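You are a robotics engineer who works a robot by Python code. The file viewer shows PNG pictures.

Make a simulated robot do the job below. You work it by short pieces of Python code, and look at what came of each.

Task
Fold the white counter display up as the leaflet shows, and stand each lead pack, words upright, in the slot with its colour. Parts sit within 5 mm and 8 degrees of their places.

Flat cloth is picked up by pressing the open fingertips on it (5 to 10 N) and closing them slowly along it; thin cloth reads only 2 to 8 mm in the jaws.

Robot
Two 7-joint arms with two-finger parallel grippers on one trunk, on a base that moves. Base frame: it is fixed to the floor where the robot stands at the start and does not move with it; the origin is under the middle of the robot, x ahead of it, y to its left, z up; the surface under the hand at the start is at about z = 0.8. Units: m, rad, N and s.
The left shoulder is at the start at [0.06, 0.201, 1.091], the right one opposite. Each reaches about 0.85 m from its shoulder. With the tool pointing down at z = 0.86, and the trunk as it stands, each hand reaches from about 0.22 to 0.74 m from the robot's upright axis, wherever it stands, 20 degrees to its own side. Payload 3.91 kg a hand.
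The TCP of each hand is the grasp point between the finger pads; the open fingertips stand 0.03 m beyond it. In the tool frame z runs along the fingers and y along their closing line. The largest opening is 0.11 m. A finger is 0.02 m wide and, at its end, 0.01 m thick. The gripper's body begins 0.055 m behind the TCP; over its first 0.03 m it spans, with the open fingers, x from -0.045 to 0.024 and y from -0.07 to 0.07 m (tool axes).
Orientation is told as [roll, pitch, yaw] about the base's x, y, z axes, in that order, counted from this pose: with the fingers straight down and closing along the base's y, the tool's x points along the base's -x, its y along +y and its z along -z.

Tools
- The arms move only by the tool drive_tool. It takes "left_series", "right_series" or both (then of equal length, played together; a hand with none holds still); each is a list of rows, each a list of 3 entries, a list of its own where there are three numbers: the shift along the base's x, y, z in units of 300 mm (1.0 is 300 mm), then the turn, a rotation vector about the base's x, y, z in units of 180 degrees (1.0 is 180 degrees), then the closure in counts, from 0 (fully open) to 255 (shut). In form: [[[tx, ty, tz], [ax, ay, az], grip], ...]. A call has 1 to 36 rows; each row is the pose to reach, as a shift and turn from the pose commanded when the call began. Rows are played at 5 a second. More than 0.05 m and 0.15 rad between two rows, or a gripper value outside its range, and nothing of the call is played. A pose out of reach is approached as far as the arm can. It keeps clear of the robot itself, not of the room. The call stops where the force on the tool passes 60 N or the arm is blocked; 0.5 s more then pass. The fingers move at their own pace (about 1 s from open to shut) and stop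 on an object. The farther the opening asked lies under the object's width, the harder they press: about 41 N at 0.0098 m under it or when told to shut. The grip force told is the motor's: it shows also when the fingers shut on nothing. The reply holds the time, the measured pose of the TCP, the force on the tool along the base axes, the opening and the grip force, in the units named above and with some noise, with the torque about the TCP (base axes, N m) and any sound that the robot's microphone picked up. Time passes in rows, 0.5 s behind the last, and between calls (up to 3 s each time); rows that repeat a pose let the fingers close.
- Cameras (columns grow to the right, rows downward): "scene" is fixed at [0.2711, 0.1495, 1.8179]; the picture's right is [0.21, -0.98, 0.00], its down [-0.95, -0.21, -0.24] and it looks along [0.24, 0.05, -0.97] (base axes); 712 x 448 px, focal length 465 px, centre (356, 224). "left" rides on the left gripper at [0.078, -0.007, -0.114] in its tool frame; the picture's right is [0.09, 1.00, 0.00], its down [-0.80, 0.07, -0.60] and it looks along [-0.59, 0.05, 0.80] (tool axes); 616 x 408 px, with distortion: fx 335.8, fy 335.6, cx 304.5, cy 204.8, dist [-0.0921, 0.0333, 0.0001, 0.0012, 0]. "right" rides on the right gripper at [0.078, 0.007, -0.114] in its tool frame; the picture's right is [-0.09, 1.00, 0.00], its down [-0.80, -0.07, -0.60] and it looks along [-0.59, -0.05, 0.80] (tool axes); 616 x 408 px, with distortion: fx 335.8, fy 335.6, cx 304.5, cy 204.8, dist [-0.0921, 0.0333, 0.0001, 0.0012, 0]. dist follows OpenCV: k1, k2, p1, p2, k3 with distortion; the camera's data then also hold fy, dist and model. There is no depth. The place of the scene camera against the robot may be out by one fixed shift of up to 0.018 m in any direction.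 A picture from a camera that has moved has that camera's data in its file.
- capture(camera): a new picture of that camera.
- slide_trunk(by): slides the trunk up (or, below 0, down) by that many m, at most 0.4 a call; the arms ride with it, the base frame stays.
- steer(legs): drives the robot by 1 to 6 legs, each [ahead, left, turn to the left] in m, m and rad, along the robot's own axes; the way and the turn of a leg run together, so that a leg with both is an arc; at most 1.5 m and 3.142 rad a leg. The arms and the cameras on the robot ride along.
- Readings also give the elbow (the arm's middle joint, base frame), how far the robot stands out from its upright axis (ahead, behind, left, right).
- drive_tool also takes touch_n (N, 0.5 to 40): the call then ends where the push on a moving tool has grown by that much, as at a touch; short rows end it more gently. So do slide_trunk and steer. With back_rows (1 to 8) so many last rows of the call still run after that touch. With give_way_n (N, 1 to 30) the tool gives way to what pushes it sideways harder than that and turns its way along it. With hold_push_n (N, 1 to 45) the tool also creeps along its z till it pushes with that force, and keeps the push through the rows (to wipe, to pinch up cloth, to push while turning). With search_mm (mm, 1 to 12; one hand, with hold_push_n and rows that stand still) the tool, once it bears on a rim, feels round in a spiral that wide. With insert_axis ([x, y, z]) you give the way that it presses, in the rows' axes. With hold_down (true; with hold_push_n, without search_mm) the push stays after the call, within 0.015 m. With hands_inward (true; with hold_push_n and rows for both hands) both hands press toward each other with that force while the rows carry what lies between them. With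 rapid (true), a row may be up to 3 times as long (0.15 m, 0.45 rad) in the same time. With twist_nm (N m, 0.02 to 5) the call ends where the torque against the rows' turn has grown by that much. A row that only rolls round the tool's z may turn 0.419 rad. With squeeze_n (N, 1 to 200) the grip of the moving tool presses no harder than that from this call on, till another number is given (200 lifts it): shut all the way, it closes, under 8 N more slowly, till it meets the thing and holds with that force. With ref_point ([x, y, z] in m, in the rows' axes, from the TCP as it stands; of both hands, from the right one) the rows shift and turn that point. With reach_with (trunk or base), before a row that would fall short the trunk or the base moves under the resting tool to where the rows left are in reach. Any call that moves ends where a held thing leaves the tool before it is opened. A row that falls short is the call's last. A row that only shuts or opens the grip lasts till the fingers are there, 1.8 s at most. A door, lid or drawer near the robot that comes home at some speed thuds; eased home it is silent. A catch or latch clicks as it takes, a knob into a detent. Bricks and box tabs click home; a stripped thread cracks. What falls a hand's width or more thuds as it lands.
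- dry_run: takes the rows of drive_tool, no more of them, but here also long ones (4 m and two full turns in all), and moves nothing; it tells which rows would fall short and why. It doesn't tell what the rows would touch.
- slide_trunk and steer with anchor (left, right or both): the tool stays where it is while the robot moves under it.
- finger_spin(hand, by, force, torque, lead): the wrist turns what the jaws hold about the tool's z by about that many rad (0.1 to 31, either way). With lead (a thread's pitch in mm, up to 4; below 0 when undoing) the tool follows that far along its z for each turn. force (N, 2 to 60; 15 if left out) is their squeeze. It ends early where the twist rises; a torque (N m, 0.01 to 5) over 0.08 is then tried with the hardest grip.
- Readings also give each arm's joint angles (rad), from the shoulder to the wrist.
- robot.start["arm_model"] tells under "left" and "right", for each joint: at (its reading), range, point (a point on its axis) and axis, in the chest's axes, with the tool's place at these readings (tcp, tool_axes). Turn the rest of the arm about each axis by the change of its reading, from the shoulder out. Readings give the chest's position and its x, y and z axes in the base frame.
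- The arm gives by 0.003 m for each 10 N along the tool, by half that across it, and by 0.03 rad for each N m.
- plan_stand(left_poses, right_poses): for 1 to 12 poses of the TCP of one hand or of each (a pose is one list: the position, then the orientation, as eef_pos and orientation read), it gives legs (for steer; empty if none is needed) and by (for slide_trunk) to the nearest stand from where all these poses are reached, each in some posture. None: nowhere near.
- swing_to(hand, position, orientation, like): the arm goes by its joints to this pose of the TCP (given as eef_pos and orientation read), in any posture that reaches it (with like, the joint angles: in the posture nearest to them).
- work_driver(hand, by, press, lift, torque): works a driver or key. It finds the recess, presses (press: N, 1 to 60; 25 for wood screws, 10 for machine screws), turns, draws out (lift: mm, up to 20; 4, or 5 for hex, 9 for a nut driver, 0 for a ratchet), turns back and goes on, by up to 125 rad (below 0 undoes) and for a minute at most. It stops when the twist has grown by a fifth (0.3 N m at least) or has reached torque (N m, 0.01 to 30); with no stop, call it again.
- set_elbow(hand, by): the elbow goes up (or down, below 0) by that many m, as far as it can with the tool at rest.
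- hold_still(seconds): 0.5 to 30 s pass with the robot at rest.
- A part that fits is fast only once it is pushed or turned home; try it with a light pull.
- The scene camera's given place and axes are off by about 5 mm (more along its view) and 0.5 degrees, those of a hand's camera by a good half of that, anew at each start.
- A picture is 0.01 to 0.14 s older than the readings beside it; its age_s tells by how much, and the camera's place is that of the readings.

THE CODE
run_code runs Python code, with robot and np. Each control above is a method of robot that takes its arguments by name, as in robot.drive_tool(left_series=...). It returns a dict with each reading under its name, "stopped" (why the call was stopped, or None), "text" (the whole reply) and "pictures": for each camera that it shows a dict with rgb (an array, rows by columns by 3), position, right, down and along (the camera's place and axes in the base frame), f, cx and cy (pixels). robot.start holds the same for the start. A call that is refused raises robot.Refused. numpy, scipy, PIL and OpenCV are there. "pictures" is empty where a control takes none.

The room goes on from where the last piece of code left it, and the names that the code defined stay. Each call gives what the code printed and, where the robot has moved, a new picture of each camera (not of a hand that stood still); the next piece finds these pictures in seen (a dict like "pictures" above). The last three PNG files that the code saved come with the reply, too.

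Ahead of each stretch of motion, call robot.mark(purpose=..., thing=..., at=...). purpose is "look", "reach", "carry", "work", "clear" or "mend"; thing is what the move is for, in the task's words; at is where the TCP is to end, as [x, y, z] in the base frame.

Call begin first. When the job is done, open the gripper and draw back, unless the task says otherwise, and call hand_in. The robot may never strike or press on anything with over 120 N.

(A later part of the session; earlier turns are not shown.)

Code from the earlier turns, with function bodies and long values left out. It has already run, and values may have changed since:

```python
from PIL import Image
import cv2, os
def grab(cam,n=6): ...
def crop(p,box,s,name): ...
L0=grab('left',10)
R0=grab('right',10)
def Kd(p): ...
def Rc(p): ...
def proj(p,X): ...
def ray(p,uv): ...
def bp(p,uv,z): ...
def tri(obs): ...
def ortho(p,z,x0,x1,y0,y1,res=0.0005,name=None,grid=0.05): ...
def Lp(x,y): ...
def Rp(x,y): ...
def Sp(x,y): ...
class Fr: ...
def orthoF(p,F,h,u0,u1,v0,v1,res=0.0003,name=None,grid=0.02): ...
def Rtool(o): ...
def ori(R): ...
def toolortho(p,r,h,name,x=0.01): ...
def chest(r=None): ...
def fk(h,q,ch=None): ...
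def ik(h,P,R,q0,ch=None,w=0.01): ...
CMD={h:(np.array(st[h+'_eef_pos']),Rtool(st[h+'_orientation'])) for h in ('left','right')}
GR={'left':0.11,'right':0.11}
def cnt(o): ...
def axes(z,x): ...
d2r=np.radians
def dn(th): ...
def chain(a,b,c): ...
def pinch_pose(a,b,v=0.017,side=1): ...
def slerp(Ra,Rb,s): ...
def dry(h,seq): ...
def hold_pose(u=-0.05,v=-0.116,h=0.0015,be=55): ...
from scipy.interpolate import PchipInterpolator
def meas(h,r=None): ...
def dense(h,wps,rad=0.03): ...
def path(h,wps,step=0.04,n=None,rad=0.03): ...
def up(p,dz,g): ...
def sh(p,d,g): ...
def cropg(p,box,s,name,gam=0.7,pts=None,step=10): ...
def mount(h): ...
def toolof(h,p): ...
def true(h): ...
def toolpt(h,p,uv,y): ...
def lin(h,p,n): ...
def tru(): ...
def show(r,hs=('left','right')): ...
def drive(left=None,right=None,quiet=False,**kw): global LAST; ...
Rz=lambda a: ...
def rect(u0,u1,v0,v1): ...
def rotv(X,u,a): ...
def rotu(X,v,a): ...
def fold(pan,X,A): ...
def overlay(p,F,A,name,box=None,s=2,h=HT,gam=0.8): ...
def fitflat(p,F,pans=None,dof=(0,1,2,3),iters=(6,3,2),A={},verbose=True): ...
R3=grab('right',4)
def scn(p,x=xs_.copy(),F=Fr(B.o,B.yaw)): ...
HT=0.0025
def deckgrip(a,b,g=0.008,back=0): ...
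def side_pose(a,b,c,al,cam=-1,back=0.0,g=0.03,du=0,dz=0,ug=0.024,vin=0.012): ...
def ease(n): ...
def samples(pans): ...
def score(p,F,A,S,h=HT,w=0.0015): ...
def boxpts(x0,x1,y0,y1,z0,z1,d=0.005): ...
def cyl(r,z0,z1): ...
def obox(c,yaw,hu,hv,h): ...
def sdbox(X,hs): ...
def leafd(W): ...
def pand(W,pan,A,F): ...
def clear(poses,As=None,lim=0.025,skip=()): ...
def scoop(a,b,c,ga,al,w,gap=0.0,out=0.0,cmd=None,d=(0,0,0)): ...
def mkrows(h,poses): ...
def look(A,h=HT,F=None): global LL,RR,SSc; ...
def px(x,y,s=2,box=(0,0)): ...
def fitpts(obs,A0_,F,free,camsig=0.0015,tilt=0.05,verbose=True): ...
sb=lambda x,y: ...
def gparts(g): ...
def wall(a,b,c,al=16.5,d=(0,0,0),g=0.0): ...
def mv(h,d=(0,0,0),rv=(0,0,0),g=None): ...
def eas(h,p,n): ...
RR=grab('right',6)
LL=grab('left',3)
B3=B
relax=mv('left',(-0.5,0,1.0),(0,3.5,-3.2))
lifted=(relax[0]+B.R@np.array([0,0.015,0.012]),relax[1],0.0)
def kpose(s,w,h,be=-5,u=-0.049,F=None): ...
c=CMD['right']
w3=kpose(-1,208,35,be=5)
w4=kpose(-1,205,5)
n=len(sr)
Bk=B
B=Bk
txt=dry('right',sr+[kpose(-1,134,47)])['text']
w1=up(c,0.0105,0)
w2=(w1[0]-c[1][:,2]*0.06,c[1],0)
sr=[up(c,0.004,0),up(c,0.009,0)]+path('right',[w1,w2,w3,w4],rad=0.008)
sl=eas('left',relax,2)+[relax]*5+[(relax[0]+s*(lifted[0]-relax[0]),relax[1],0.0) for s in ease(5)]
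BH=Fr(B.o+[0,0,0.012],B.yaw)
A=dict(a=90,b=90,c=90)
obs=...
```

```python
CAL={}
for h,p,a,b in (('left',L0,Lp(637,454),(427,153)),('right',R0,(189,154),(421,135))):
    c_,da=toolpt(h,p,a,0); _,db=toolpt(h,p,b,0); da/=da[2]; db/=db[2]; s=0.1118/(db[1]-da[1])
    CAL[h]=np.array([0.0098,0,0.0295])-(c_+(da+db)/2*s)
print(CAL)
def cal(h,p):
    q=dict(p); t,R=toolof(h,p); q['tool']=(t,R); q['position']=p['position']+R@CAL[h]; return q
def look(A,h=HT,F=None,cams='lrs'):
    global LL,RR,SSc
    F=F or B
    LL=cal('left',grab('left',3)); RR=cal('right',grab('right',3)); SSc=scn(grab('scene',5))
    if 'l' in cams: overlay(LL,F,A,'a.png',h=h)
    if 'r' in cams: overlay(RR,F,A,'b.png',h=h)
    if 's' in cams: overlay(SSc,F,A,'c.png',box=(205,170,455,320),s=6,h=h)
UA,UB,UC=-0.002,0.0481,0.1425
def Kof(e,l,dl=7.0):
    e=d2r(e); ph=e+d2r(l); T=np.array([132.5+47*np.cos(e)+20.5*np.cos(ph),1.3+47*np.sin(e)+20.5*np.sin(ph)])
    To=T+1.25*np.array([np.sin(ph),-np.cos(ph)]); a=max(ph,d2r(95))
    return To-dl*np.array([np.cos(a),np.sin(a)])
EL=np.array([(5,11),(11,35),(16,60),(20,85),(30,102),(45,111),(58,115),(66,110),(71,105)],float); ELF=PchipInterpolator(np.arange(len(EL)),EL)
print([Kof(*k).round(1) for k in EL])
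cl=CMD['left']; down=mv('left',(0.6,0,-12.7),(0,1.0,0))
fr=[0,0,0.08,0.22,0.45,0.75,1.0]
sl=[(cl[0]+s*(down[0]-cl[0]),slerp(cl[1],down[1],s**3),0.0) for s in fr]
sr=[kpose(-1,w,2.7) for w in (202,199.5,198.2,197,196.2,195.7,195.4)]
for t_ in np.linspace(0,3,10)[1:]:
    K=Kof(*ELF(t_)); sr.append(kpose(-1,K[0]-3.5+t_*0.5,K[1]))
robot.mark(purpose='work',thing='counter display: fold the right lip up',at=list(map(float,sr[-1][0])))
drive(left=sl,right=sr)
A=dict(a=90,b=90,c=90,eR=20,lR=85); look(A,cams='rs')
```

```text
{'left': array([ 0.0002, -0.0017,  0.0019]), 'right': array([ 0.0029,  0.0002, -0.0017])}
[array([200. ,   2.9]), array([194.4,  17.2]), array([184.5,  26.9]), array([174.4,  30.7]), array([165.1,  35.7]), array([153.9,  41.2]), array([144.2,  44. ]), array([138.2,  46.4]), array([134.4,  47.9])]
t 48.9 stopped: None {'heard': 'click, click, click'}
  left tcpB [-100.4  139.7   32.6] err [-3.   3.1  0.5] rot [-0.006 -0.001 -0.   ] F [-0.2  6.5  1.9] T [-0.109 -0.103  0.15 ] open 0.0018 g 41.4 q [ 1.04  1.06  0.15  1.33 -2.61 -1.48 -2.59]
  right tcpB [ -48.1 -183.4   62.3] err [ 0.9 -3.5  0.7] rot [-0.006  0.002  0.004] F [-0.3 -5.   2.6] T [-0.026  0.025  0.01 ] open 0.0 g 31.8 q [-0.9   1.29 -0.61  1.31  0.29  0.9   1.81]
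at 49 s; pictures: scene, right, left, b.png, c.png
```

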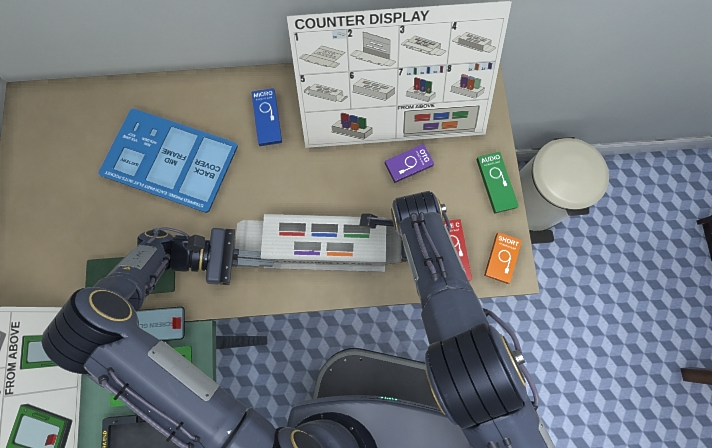

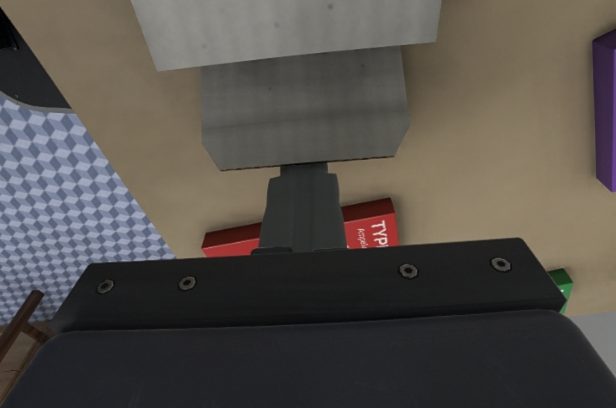

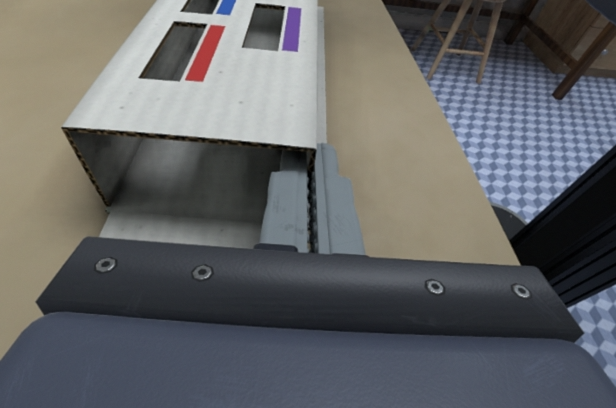

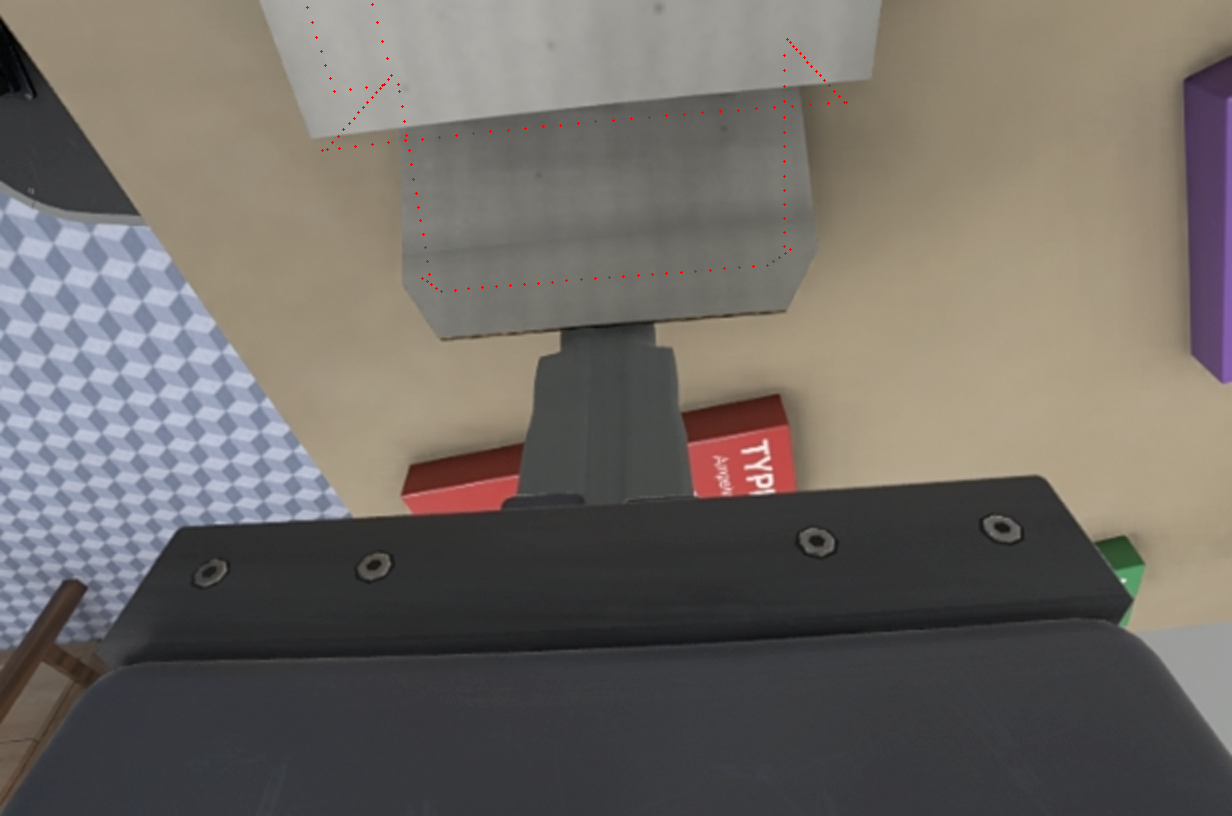

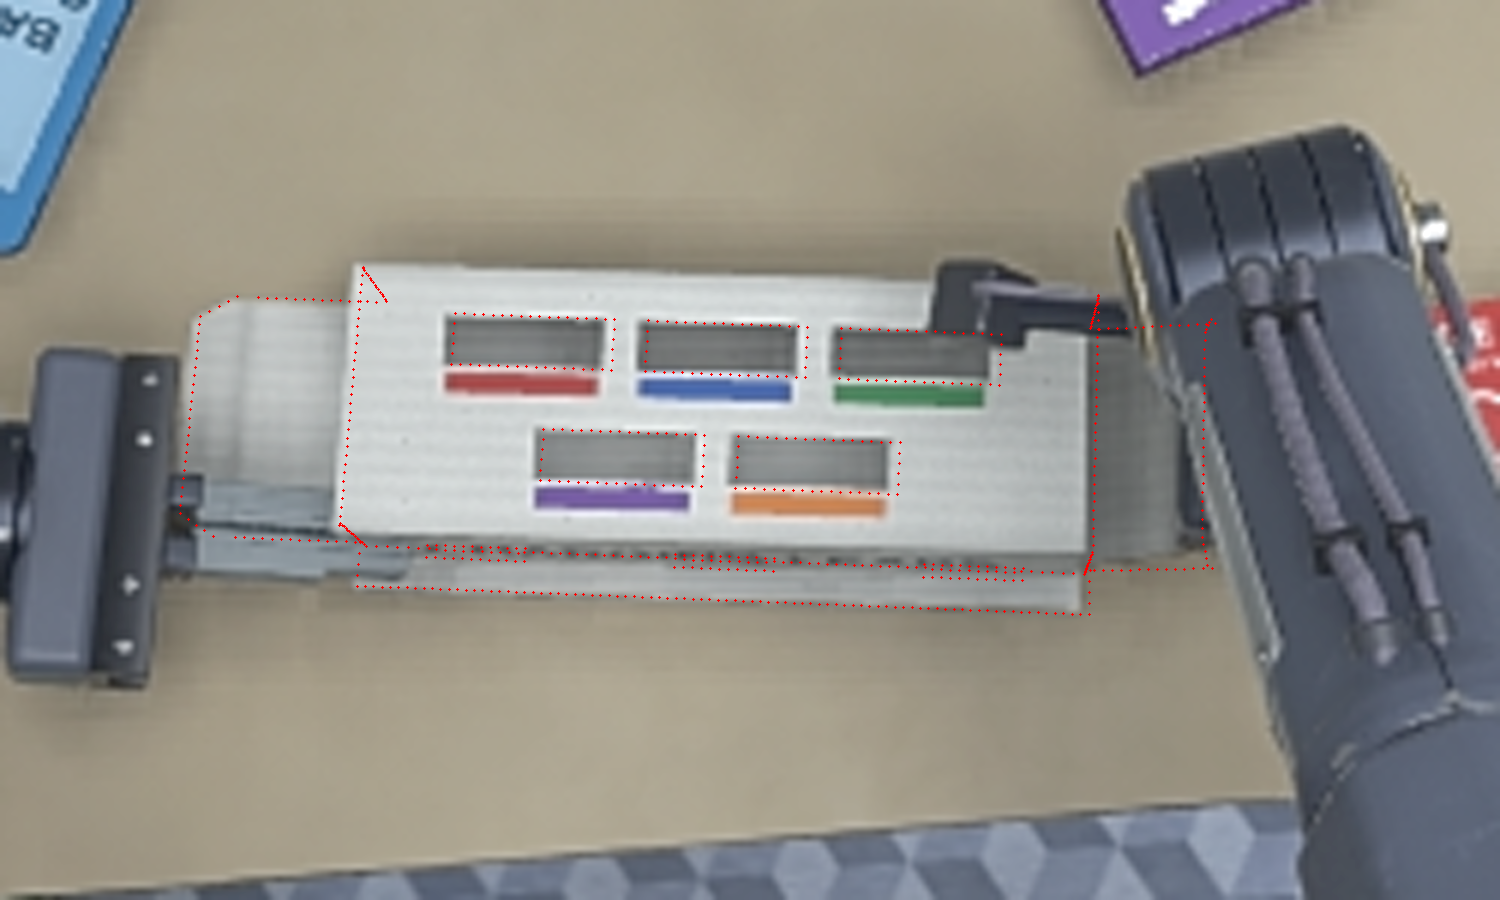

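```python
overlay(LL,B,A,'a.png',h=0)
obs=[(SSc,'deck',(64.6,96.8,0),sb(446,316)),(SSc,'deck',(47,131,0),sb(355,263)),
(SSc,'deck',(105.1,62.5,0),sb(536,429)),(SSc,'deck',(123.5,-62.5,0),sb(887,490)),(SSc,'floor',(-110,-133,2.5),sb(1082,612)),
(SSc,'lipL',(-11.5,200,2.5),sb(193,320)),(SSc,'lipL',(-3.5,187,2.5),sb(230,299)),
(LL,'floor',(-2,133,2.5),(105.5,207)),(LL,'floor',(-110,-133,2.5),(325,7.5)),
(LL,'deck',(47,131,0),(61,127)),(LL,'deck',(143.7,131,0),(314.5,147.5)),
(RR,'lipR',(-86,-200,2.5),px(440,338)),(RR,'lipR',(-11.5,-200,2.5),px(787,310)),(RR,'lipR',(-94,-187,2.5),px(404,284)),(RR,'lipR',(-3.5,-187,2.5),px(818,249)),
(RR,'lipR',(-94,-179.5,2.5),px(402,257)),(RR,'lipR',(-3.5,-179.5,2.5),px(816,222)),
(RR,'deck',(47,-131,0),px(872,79)),(RR,'deck',(143.7,-131,0),px(312,139))]
x,A7=fitpts(obs,dict(a=90,b=90,c=90,eR=45,lR=0),B,['a','b','eR','lR'],tilt=0.03)
cropg(LL,(285,0,345,150),8,'c.png',gam=1.2)
```

```text
shift [-0.2  2.7 -1.7] rpy [-0.12 -0.08  0.34] {'a': 89.9, 'b': 89.3, 'c': 90, 'eR': 47.0, 'lR': 4.8} cam [[-0.4, -0.5, 0.1], [1.5, 2.4, 0.3], [-0.8, -0.8, -0.4]]
res [1.  0.4 0.5 1.2 0.2 0.2 0.6 3.4 2.1 0.9 0.2 0.3 0.7 0.3 0.8 3.  2.8 1.5 0.8]
at 49 s; pictures: a.png, c.png
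```

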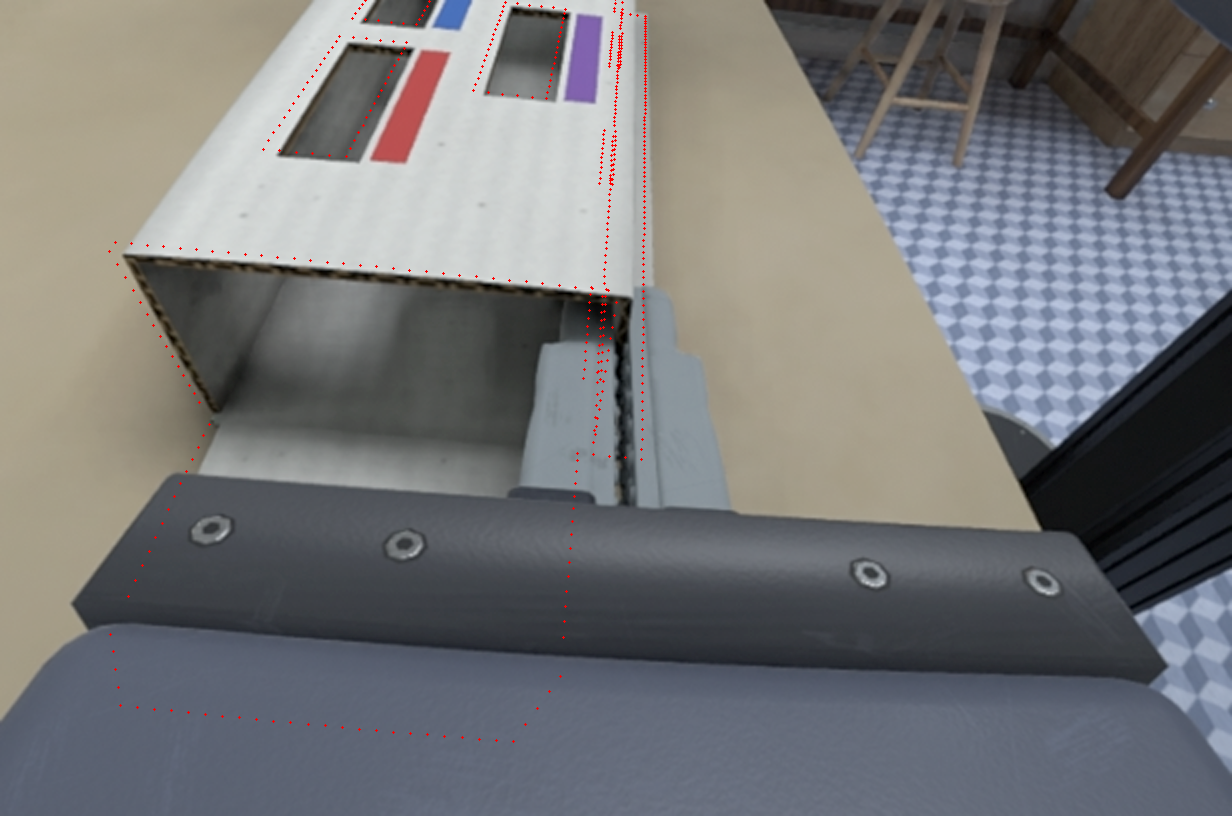

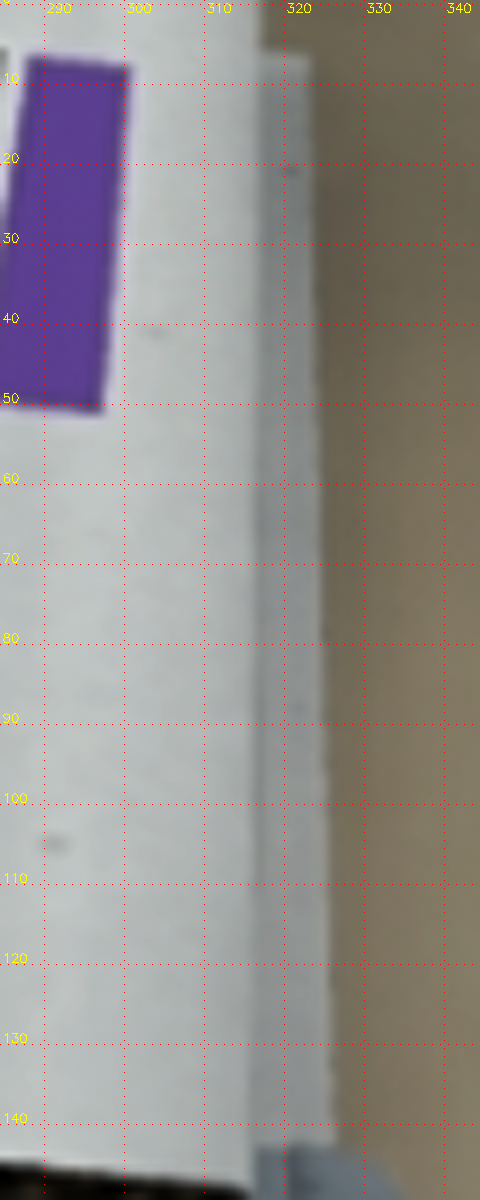

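```python
r=robot.hold_still(seconds=1.5); LAST=r; show(r)
for h in ('left','right'):
    for k in r:
        if k.startswith(h) and 'mean' in k: print(k,np.array(r[k])@B.R)
RR=cal('right',grab('right',8)); cropg(RR,(190,30,420,180),6,'a.png',gam=0.8)
```

```text
t 50.8 stopped: None {'left_mean force': [-1.24, 5.06, 1.49], 'right_mean force': [0.89, -3.74, 1.79]}
  left tcpB [-99.5 137.8  33.1] err [-2.   1.1  1. ] rot [-0.007 -0.002 -0.002] F [0.3 4.7 1.8] T [ 0.019 -0.125  0.13 ] open 0.0018 g 41.1 q [ 1.04  1.06  0.15  1.33 -2.61 -1.47 -2.59]
  right tcpB [ -49.8 -183.1   61.7] err [-0.8 -3.2  0.2] rot [-0.001  0.004  0.004] F [ 1.  -4.2  1. ] T [-0.021 -0.007 -0.01 ] open 0.0 g 31.4 q [-0.9   1.29 -0.61  1.31  0.29  0.9   1.81]
left_mean force [-0.3801  5.1958  1.49  ]
right_mean force [ 0.2548 -3.836   1.79  ]
at 51 s; pictures: scene, a.png
```

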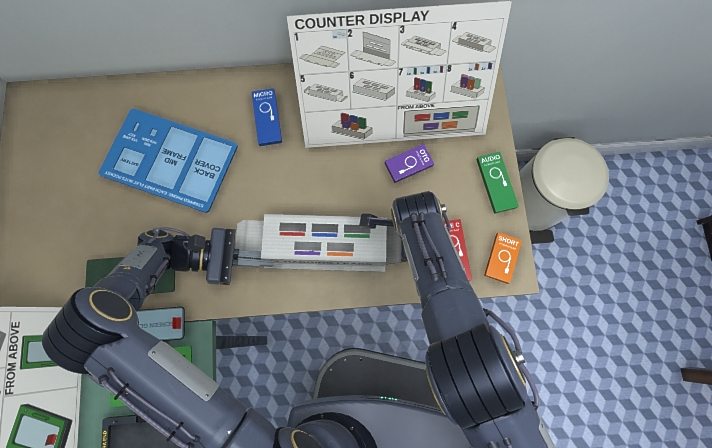

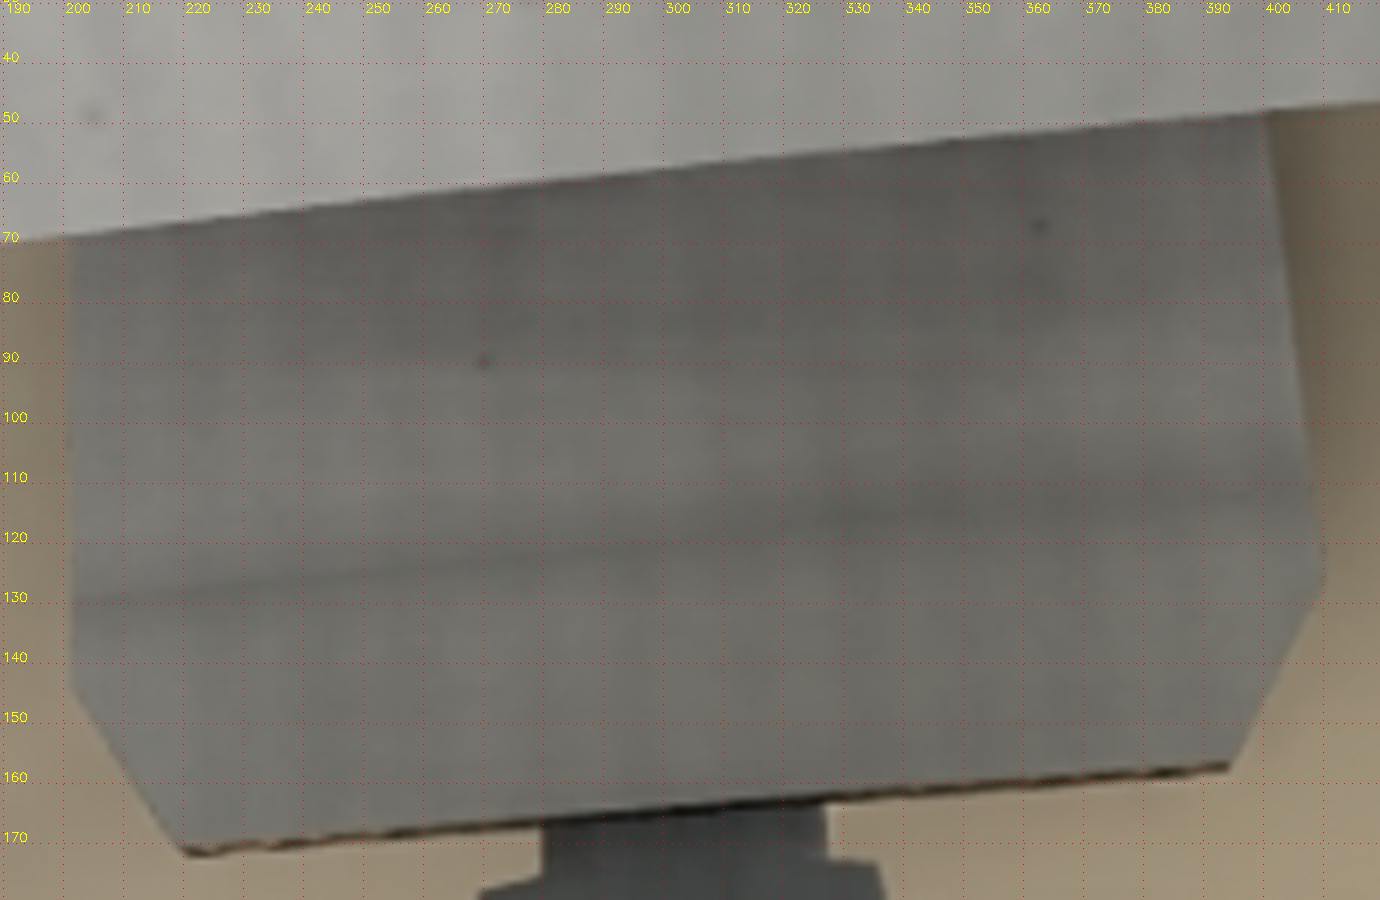

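```python
def ppose(s,w,h,be,g,u=-0.049,F=None,cmd=None,dl=0.0):
    # outer pad point, dl mm up from its tip, at (w,h); closing line in the v-z plane, camera toward the robot
    F=F or B; be=d2r(be)
    z=np.array([0,-s*np.sin(be),-np.cos(be)]); n=np.array([0,-s*np.cos(be),np.sin(be)])
    return (F.w(np.array([u,s*w/1000,h/1000])+n*g/2-(0.030-dl/1000)*z),F.R@axes(z,[-1,0,0]),g if cmd is None else cmd)
def Tof(e,l): return Kof(e,l,0)
T=Tof(20,0)
pre=ppose(-1,T[0],T[1],40,0.03,dl=-14)
w1=kpose(-1,197,36,be=0); w2=(B.w([-0.049,-0.222,0.079]),slerp(w1[1],pre[1],0.45),0.015)
sr=path('right',[w1,w2,pre],rad=0.015); print(len(sr))
clear(sr[2:],dict(a=90,b=90,c=90,eR=33))
txt=dry('right',sr+[ppose(-1,*Tof(50,0),40,0.003,dl=14),ppose(-1,*Tof(15,97),-22,0.003,dl=14)])['text']; print(txt)
if txt.startswith('every'):
    robot.mark(purpose='reach',thing='counter display: lip of the right end flap',at=list(map(float,pre[0])))
    drive(right=sr)
    A=dict(a=90,b=90,c=90,eR=22,lR=0); look(A,cams='rs')
```

```text
16
clear: {'fing/lipR': (7.7, 0)}
every row is in reach
t 54.5 stopped: None {}
  left tcpB [-99.9 136.1  32.8] err [-2.5 -0.6  0.7] rot [-0.007 -0.001 -0.006] F [-0.3 -0.1  2.4] T [-0.15  -0.107 -0.01 ] open 0.0018 g 40.3 q [ 1.04  1.06  0.15  1.33 -2.62 -1.47 -2.59]
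  right tcpB [ -50.3 -214.3   67.2] err [-1.3 -1.2  0.7] rot [ 0.001 -0.001 -0.003] F [ 0.7  0.8 -1. ] T [ 0.021  0.007 -0.03 ] open 0.0309 g 0.2 q [ 0.08  1.11  0.38  1.51  0.02  0.62 -0.06]
at 55 s; pictures: scene, right, b.png, c.png
```

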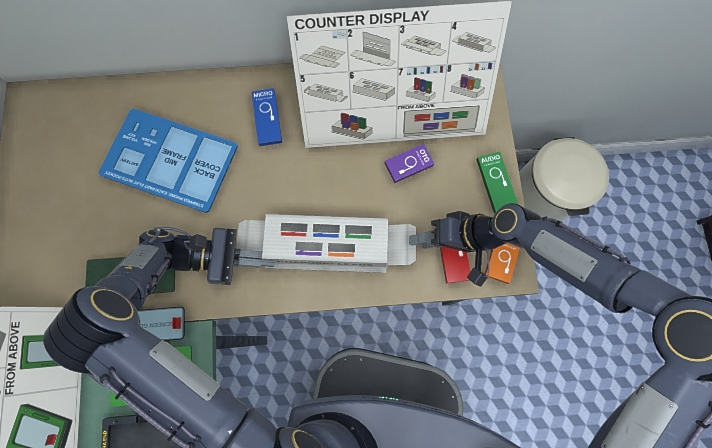

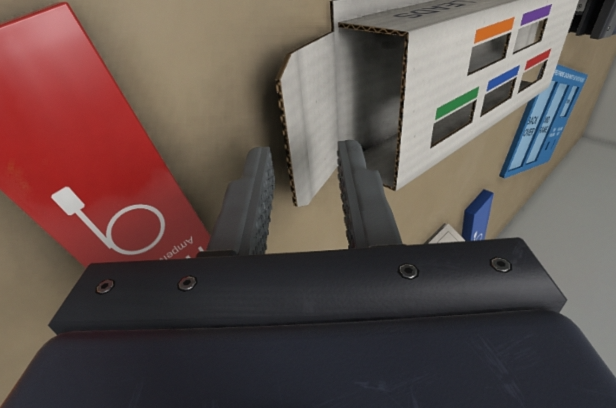

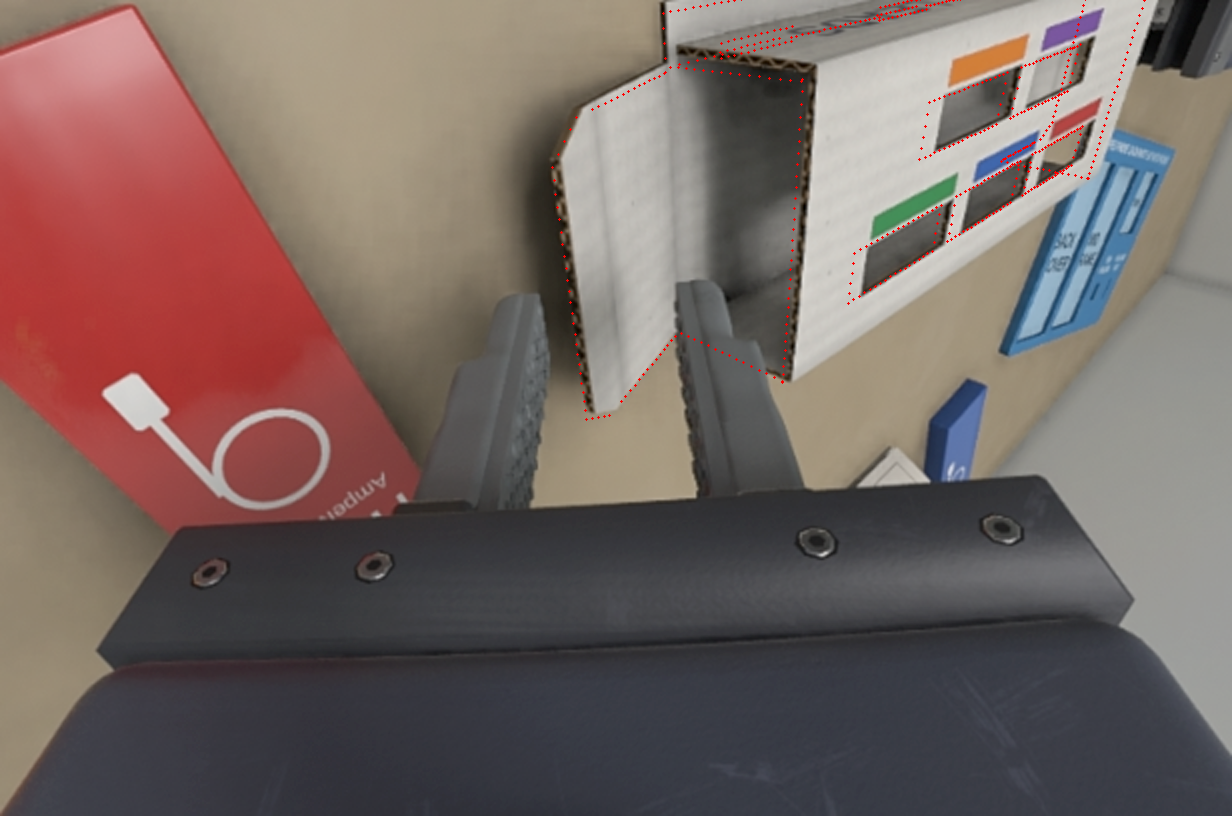

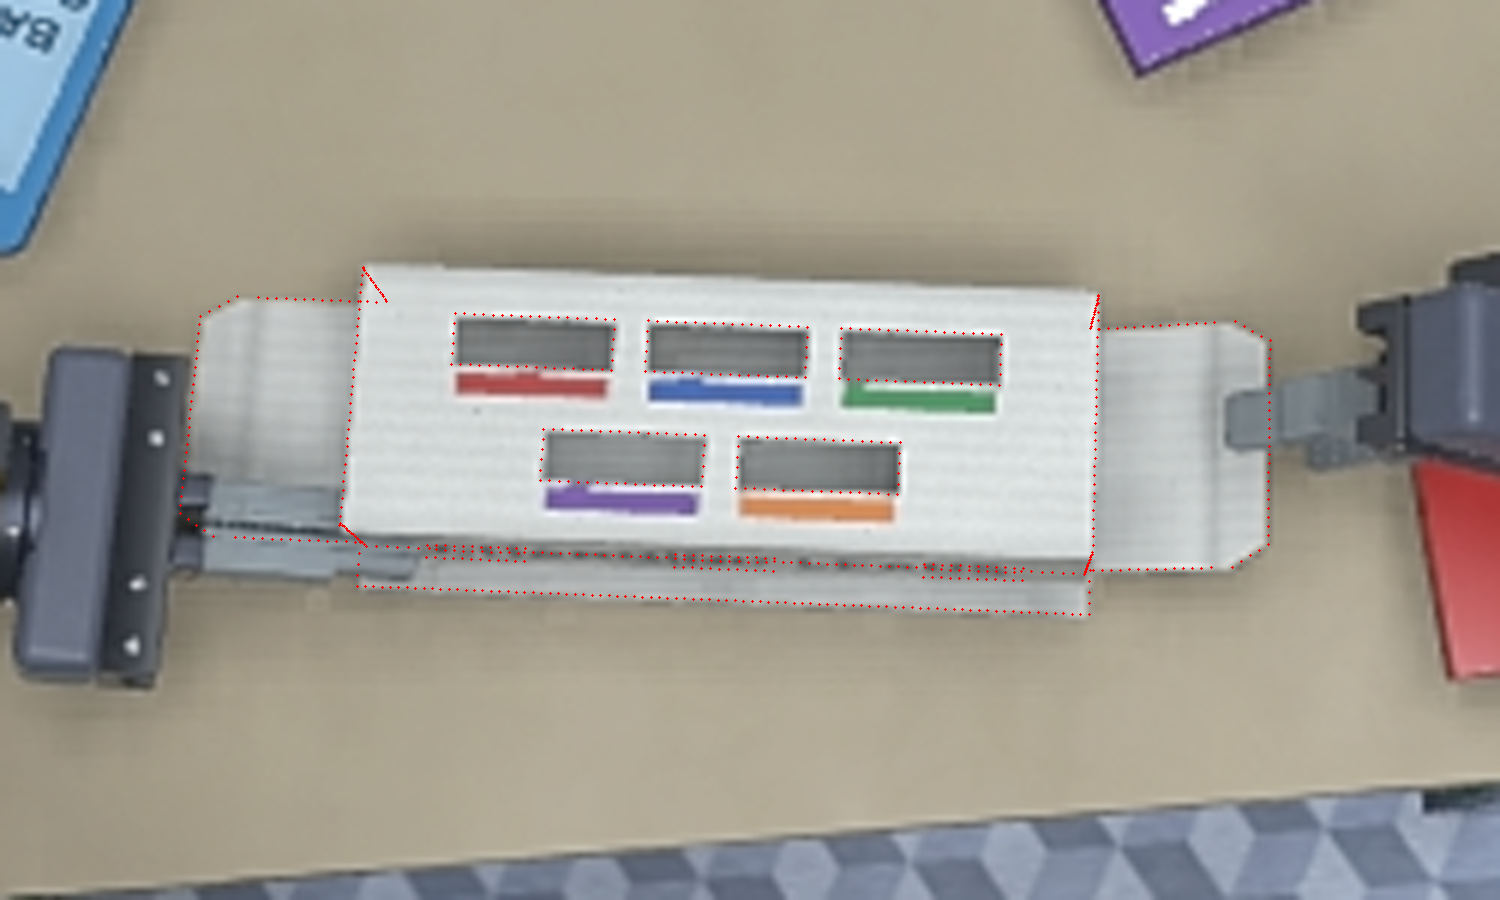

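```python
def lipfold(s,F=None,e0=20):
    rows=[];As=[]
    for t_ in ease(13):
        e=22+(8-22)*t_; ph=50+(118-50)*t_
        rows.append(ppose(s,*Tof(e,ph-e),90-ph,0.002,cmd=0.0,dl=13,F=F)); k='L' if s>0 else 'R'
        As.append({'a':90,'b':90,'c':90,'e'+k:e,'l'+k:ph-e})
    return rows,As
rows,As=lipfold(-1); clear(rows,As)
ins=[ppose(-1,*Tof(20,0),40,0.03-0.008*t_,dl=-14+27*t_) for t_ in ease(4)]
cl_=[ppose(-1,*Tof(21,5),40,0.014,dl=13,cmd=0.0),ppose(-1,*Tof(22,18),40,0.007,dl=13,cmd=0.0),ppose(-1,*Tof(22,28),40,0.002,dl=13,cmd=0.0)]
clear(ins,dict(a=90,b=90,c=90,eR=22))
drive(right=ins+cl_+cl_[-1:],squeeze_n=30)
A=dict(a=90,b=90,c=90,eR=22,lR=28); look(A,cams='r')
```

```text
clear: {'fing/table': (9.9, 12), 'fing/endR': (2.4, 12), 'fing/lipR': (-1.1, 1), 'fing/deck': (6.7, 12), 'body/deck': (5.0, 12), 'body/back': (21.5, 12), 'body/front': (22.3, 12)}
clear: {'fing/table': (6.8, 3), 'fing/lipR': (2.2, 3), 'fing/endR': (8.4, 3)}
t 56.2 stopped: None {}
  left tcpB [-99.9 135.8  32.8] err [-2.5 -0.9  0.7] rot [-0.007 -0.001 -0.006] F [ 0.5 -0.6  3.2] T [-0.027 -0.097 -0.01 ] open 0.0018 g 41.1 q [ 1.04  1.06  0.15  1.33 -2.62 -1.47 -2.59]
  right tcpB [ -49.2 -200.2   46.8] err [-0.2  0.1 -0.7] rot [ 0.006 -0.001  0.002] F [-0.7  1.7  1.5] T [ 0.177 -0.03   0.   ] open 0.0021 g 24.6 q [ 0.06  1.17  0.38  1.49  0.02  0.59 -0.07]
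at 56 s; pictures: scene, right, b.png
```

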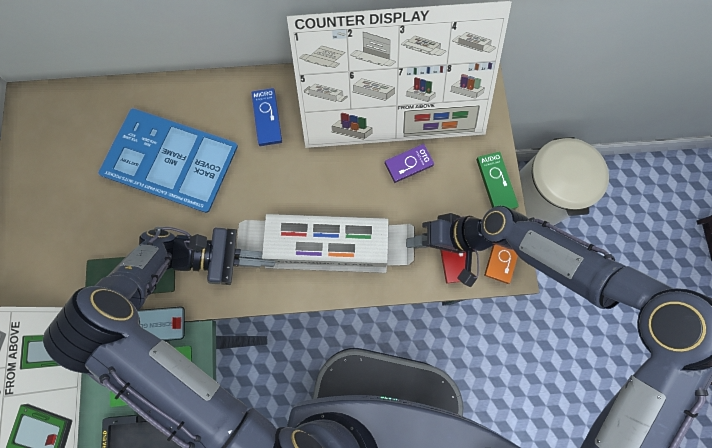

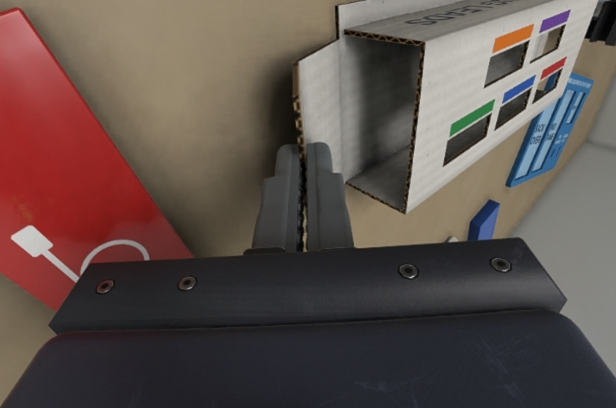

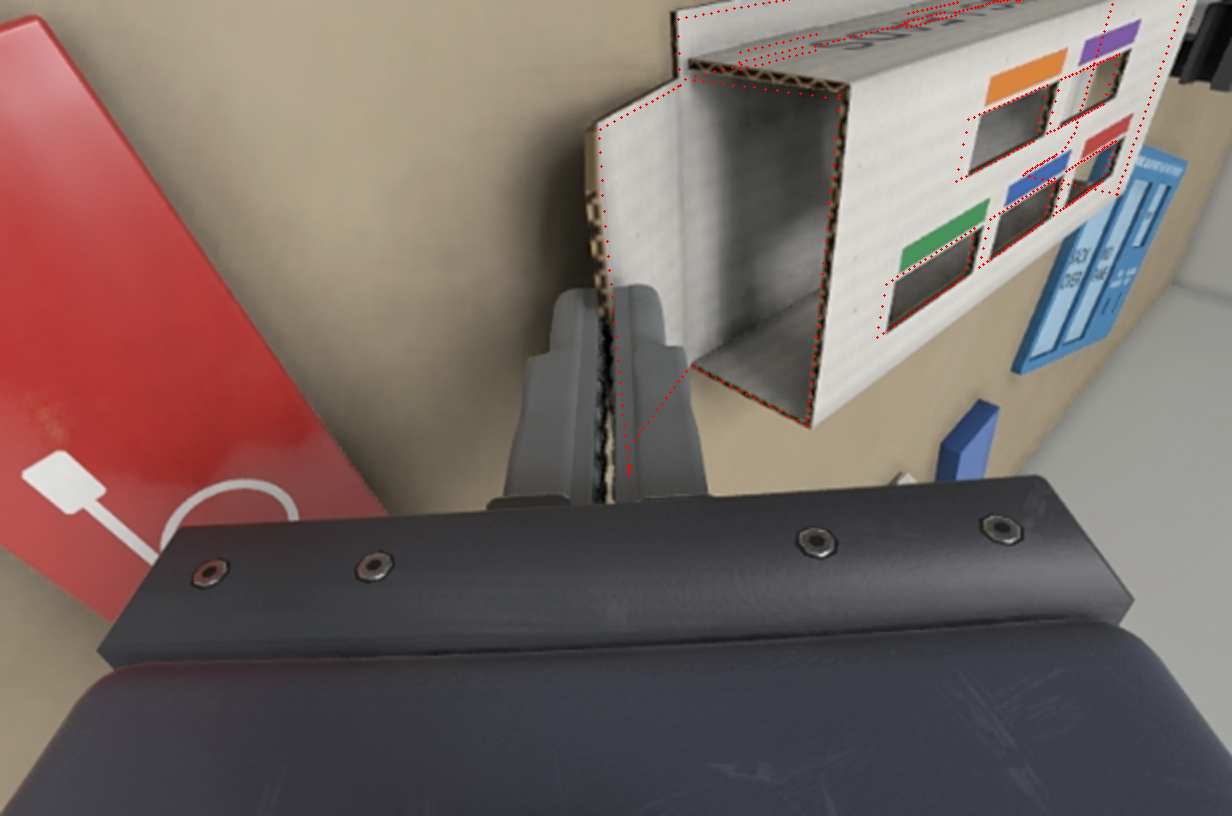

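```python
def lipfold(s,F=None,e0=22,ph0=50):
    rows=[];As=[]
    for t_ in ease(13):
        e=e0+(11-e0)*t_; ph=ph0+(116-ph0)*t_
        rows.append(ppose(s,*Tof(e,ph-e),90-ph,0.002,cmd=0.0,dl=13,F=F)); k='L' if s>0 else 'R'
        As.append({'a':90,'b':90,'c':90,'e'+k:e,'l'+k:ph-e})
    return rows,As
rows,As=lipfold(-1); clear(rows,As)
txt=dry('right',rows)['text']; print(txt)
if txt.startswith('every'):
    robot.mark(purpose='work',thing='counter display: fold the right lip up',at=list(map(float,rows[-1][0])))
    drive(right=rows)
    look(As[-1],cams='r')
```

```text
clear: {'fing/table': (12.7, 12), 'fing/endR': (3.4, 12), 'fing/lipR': (-1.1, 0), 'fing/deck': (9.7, 12), 'body/deck': (11.0, 12), 'body/back': (23.9, 12), 'body/front': (24.8, 12)}
every row is in reach
t 59.2 stopped: None {}
  left tcpB [-99.8 135.8  32.6] err [-2.4 -0.8  0.6] rot [-0.008 -0.002 -0.006] F [-0.1 -1.6  2.2] T [-0.048 -0.103  0.   ] open 0.0018 g 41.1 q [ 1.04  1.06  0.15  1.34 -2.62 -1.47 -2.6 ]
  right tcpB [ -48.8 -162.5   46.1] err [ 0.2 -0.1  2.1] rot [-0.001 -0.001  0.004] F [0.5 1.2 2.2] T [0.099 0.166 0.   ] open 0.0022 g 24.9 q [-0.86  1.43 -0.35  1.06 -0.31  1.18  0.73]
at 59 s; pictures: scene, right, b.png
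```

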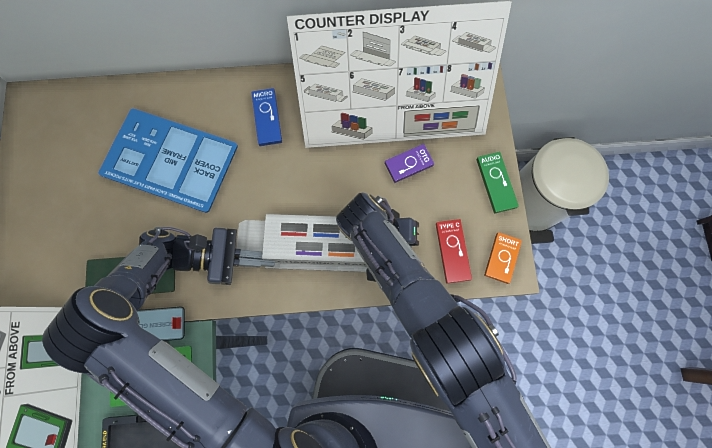

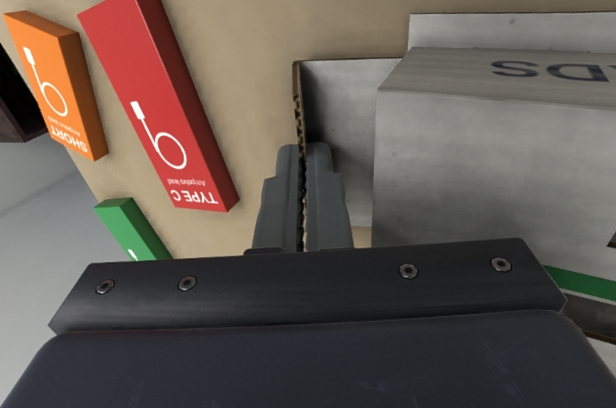

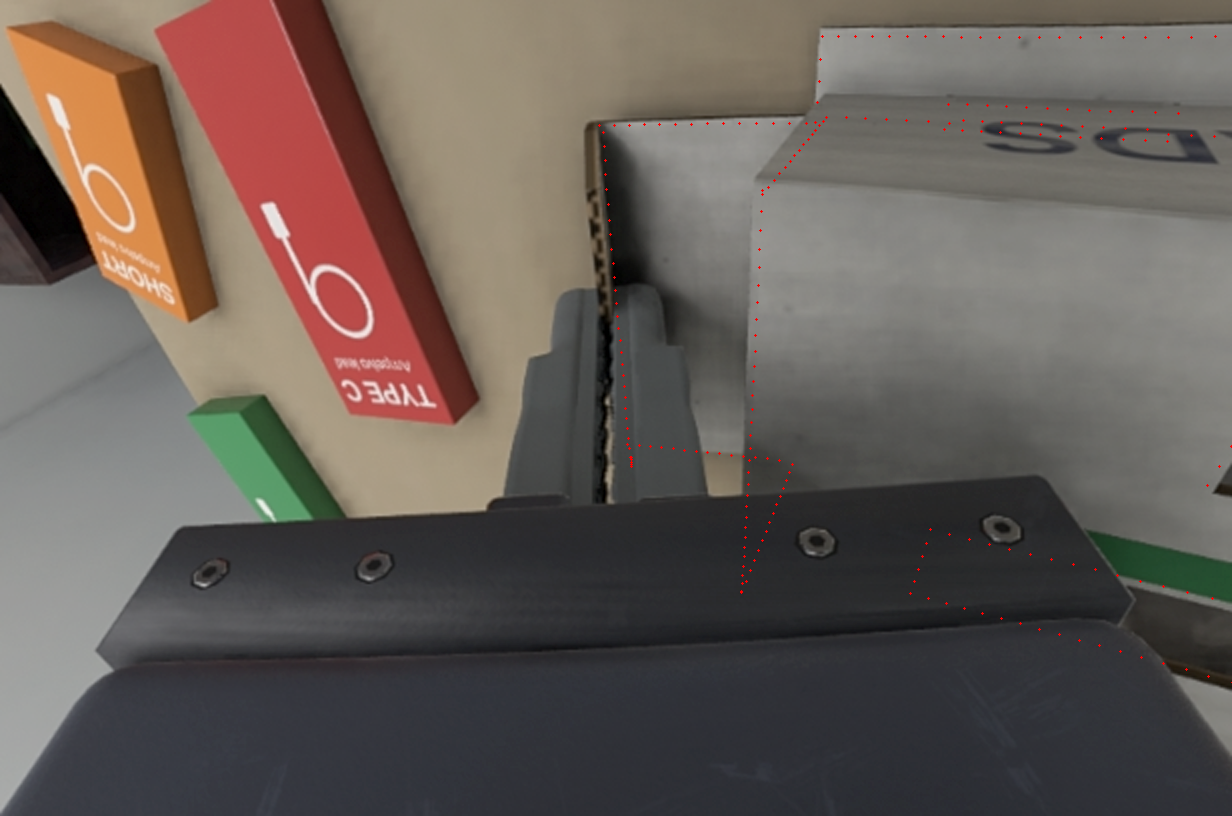

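```python
def lipback(s,e1=20,ph1=80):
    return [ppose(s,*Tof(11+(e1-11)*t_,116+(ph1-116)*t_-(11+(e1-11)*t_)),90-(116+(ph1-116)*t_),0.002,cmd=(0.0 if t_<0.9 else 0.02),dl=13) for t_ in (0.08,0.24,0.43,0.62,0.81,1.0)]
def straddle(v,h,g,be=30,F=None,s=-1):
    F=F or B; be=d2r(be); z=np.array([0,-s*np.sin(be),-np.cos(be)]); xx=np.array([0,-s*np.cos(be),np.sin(be)])
    return (F.w(np.array([-0.0492,v,h])-0.030*z),F.R@axes(z,xx),g)
def pathfrom(h,start,wps,**k):
    sv=(CMD[h],GR[h]); CMD[h]=(start[0],start[1]); GR[h]=start[2]
    try: return path(h,wps,**k)
    finally: CMD[h],GR[h]=sv
rb=lipback(-1); e_=rb[-1]
w1=(e_[0]-e_[1][:,2]*0.03,e_[1],0.03)
s1=straddle(-0.06,0.068,0.11); s2=straddle(-0.05,0.033,0.11)
w2=(B.w([-0.049,-0.165,0.112]),slerp(e_[1],s1[1],0.2),0.05)
sr=pathfrom('right',e_,[w1,w2,s1,s2],rad=0.012); print(len(sr))
clear(sr,dict(a=90,b=90,c=90,eR=20,lR=58))
txt=dry('right',rb+sr)['text']; print(txt)
if txt.startswith('every'):
    robot.mark(purpose='reach',thing='counter display: across its walls, to hold it',at=list(map(float,s2[0])))
    drive(right=rb+[e_]+sr)
    A=dict(a=90,b=90,c=90,eR=20,lR=58); look(A,cams='rs',h=0)
```

```text
16
clear: {'fing/endR': (24.8, 0), 'fing/lipR': (11.1, 0), 'fing/deck': (7.0, 14), 'fing/front': (6.5, 14), 'fing/back': (6.5, 15)}
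every row is in reach
t 64.1 stopped: None {}
  left tcpB [-99.9 136.   32.6] err [-2.5 -0.6  0.5] rot [-0.009 -0.001 -0.006] F [ 0.4 -1.1  1. ] T [-0.015 -0.089 -0.01 ] open 0.0018 g 41.2 q [ 1.04  1.06  0.15  1.34 -2.62 -1.47 -2.59]
  right tcpB [-47.4 -65.4  57.7] err [ 1.8 -0.4 -1.3] rot [-0.    -0.001  0.001] F [-0.7  0.4 -0.7] T [-0.021 -0.007 -0.01 ] open 0.1091 g 0.0 q [-0.6   1.24 -0.12  1.31  0.52  0.64  1.55]
at 64 s; pictures: scene, right, b.png, c.png
```

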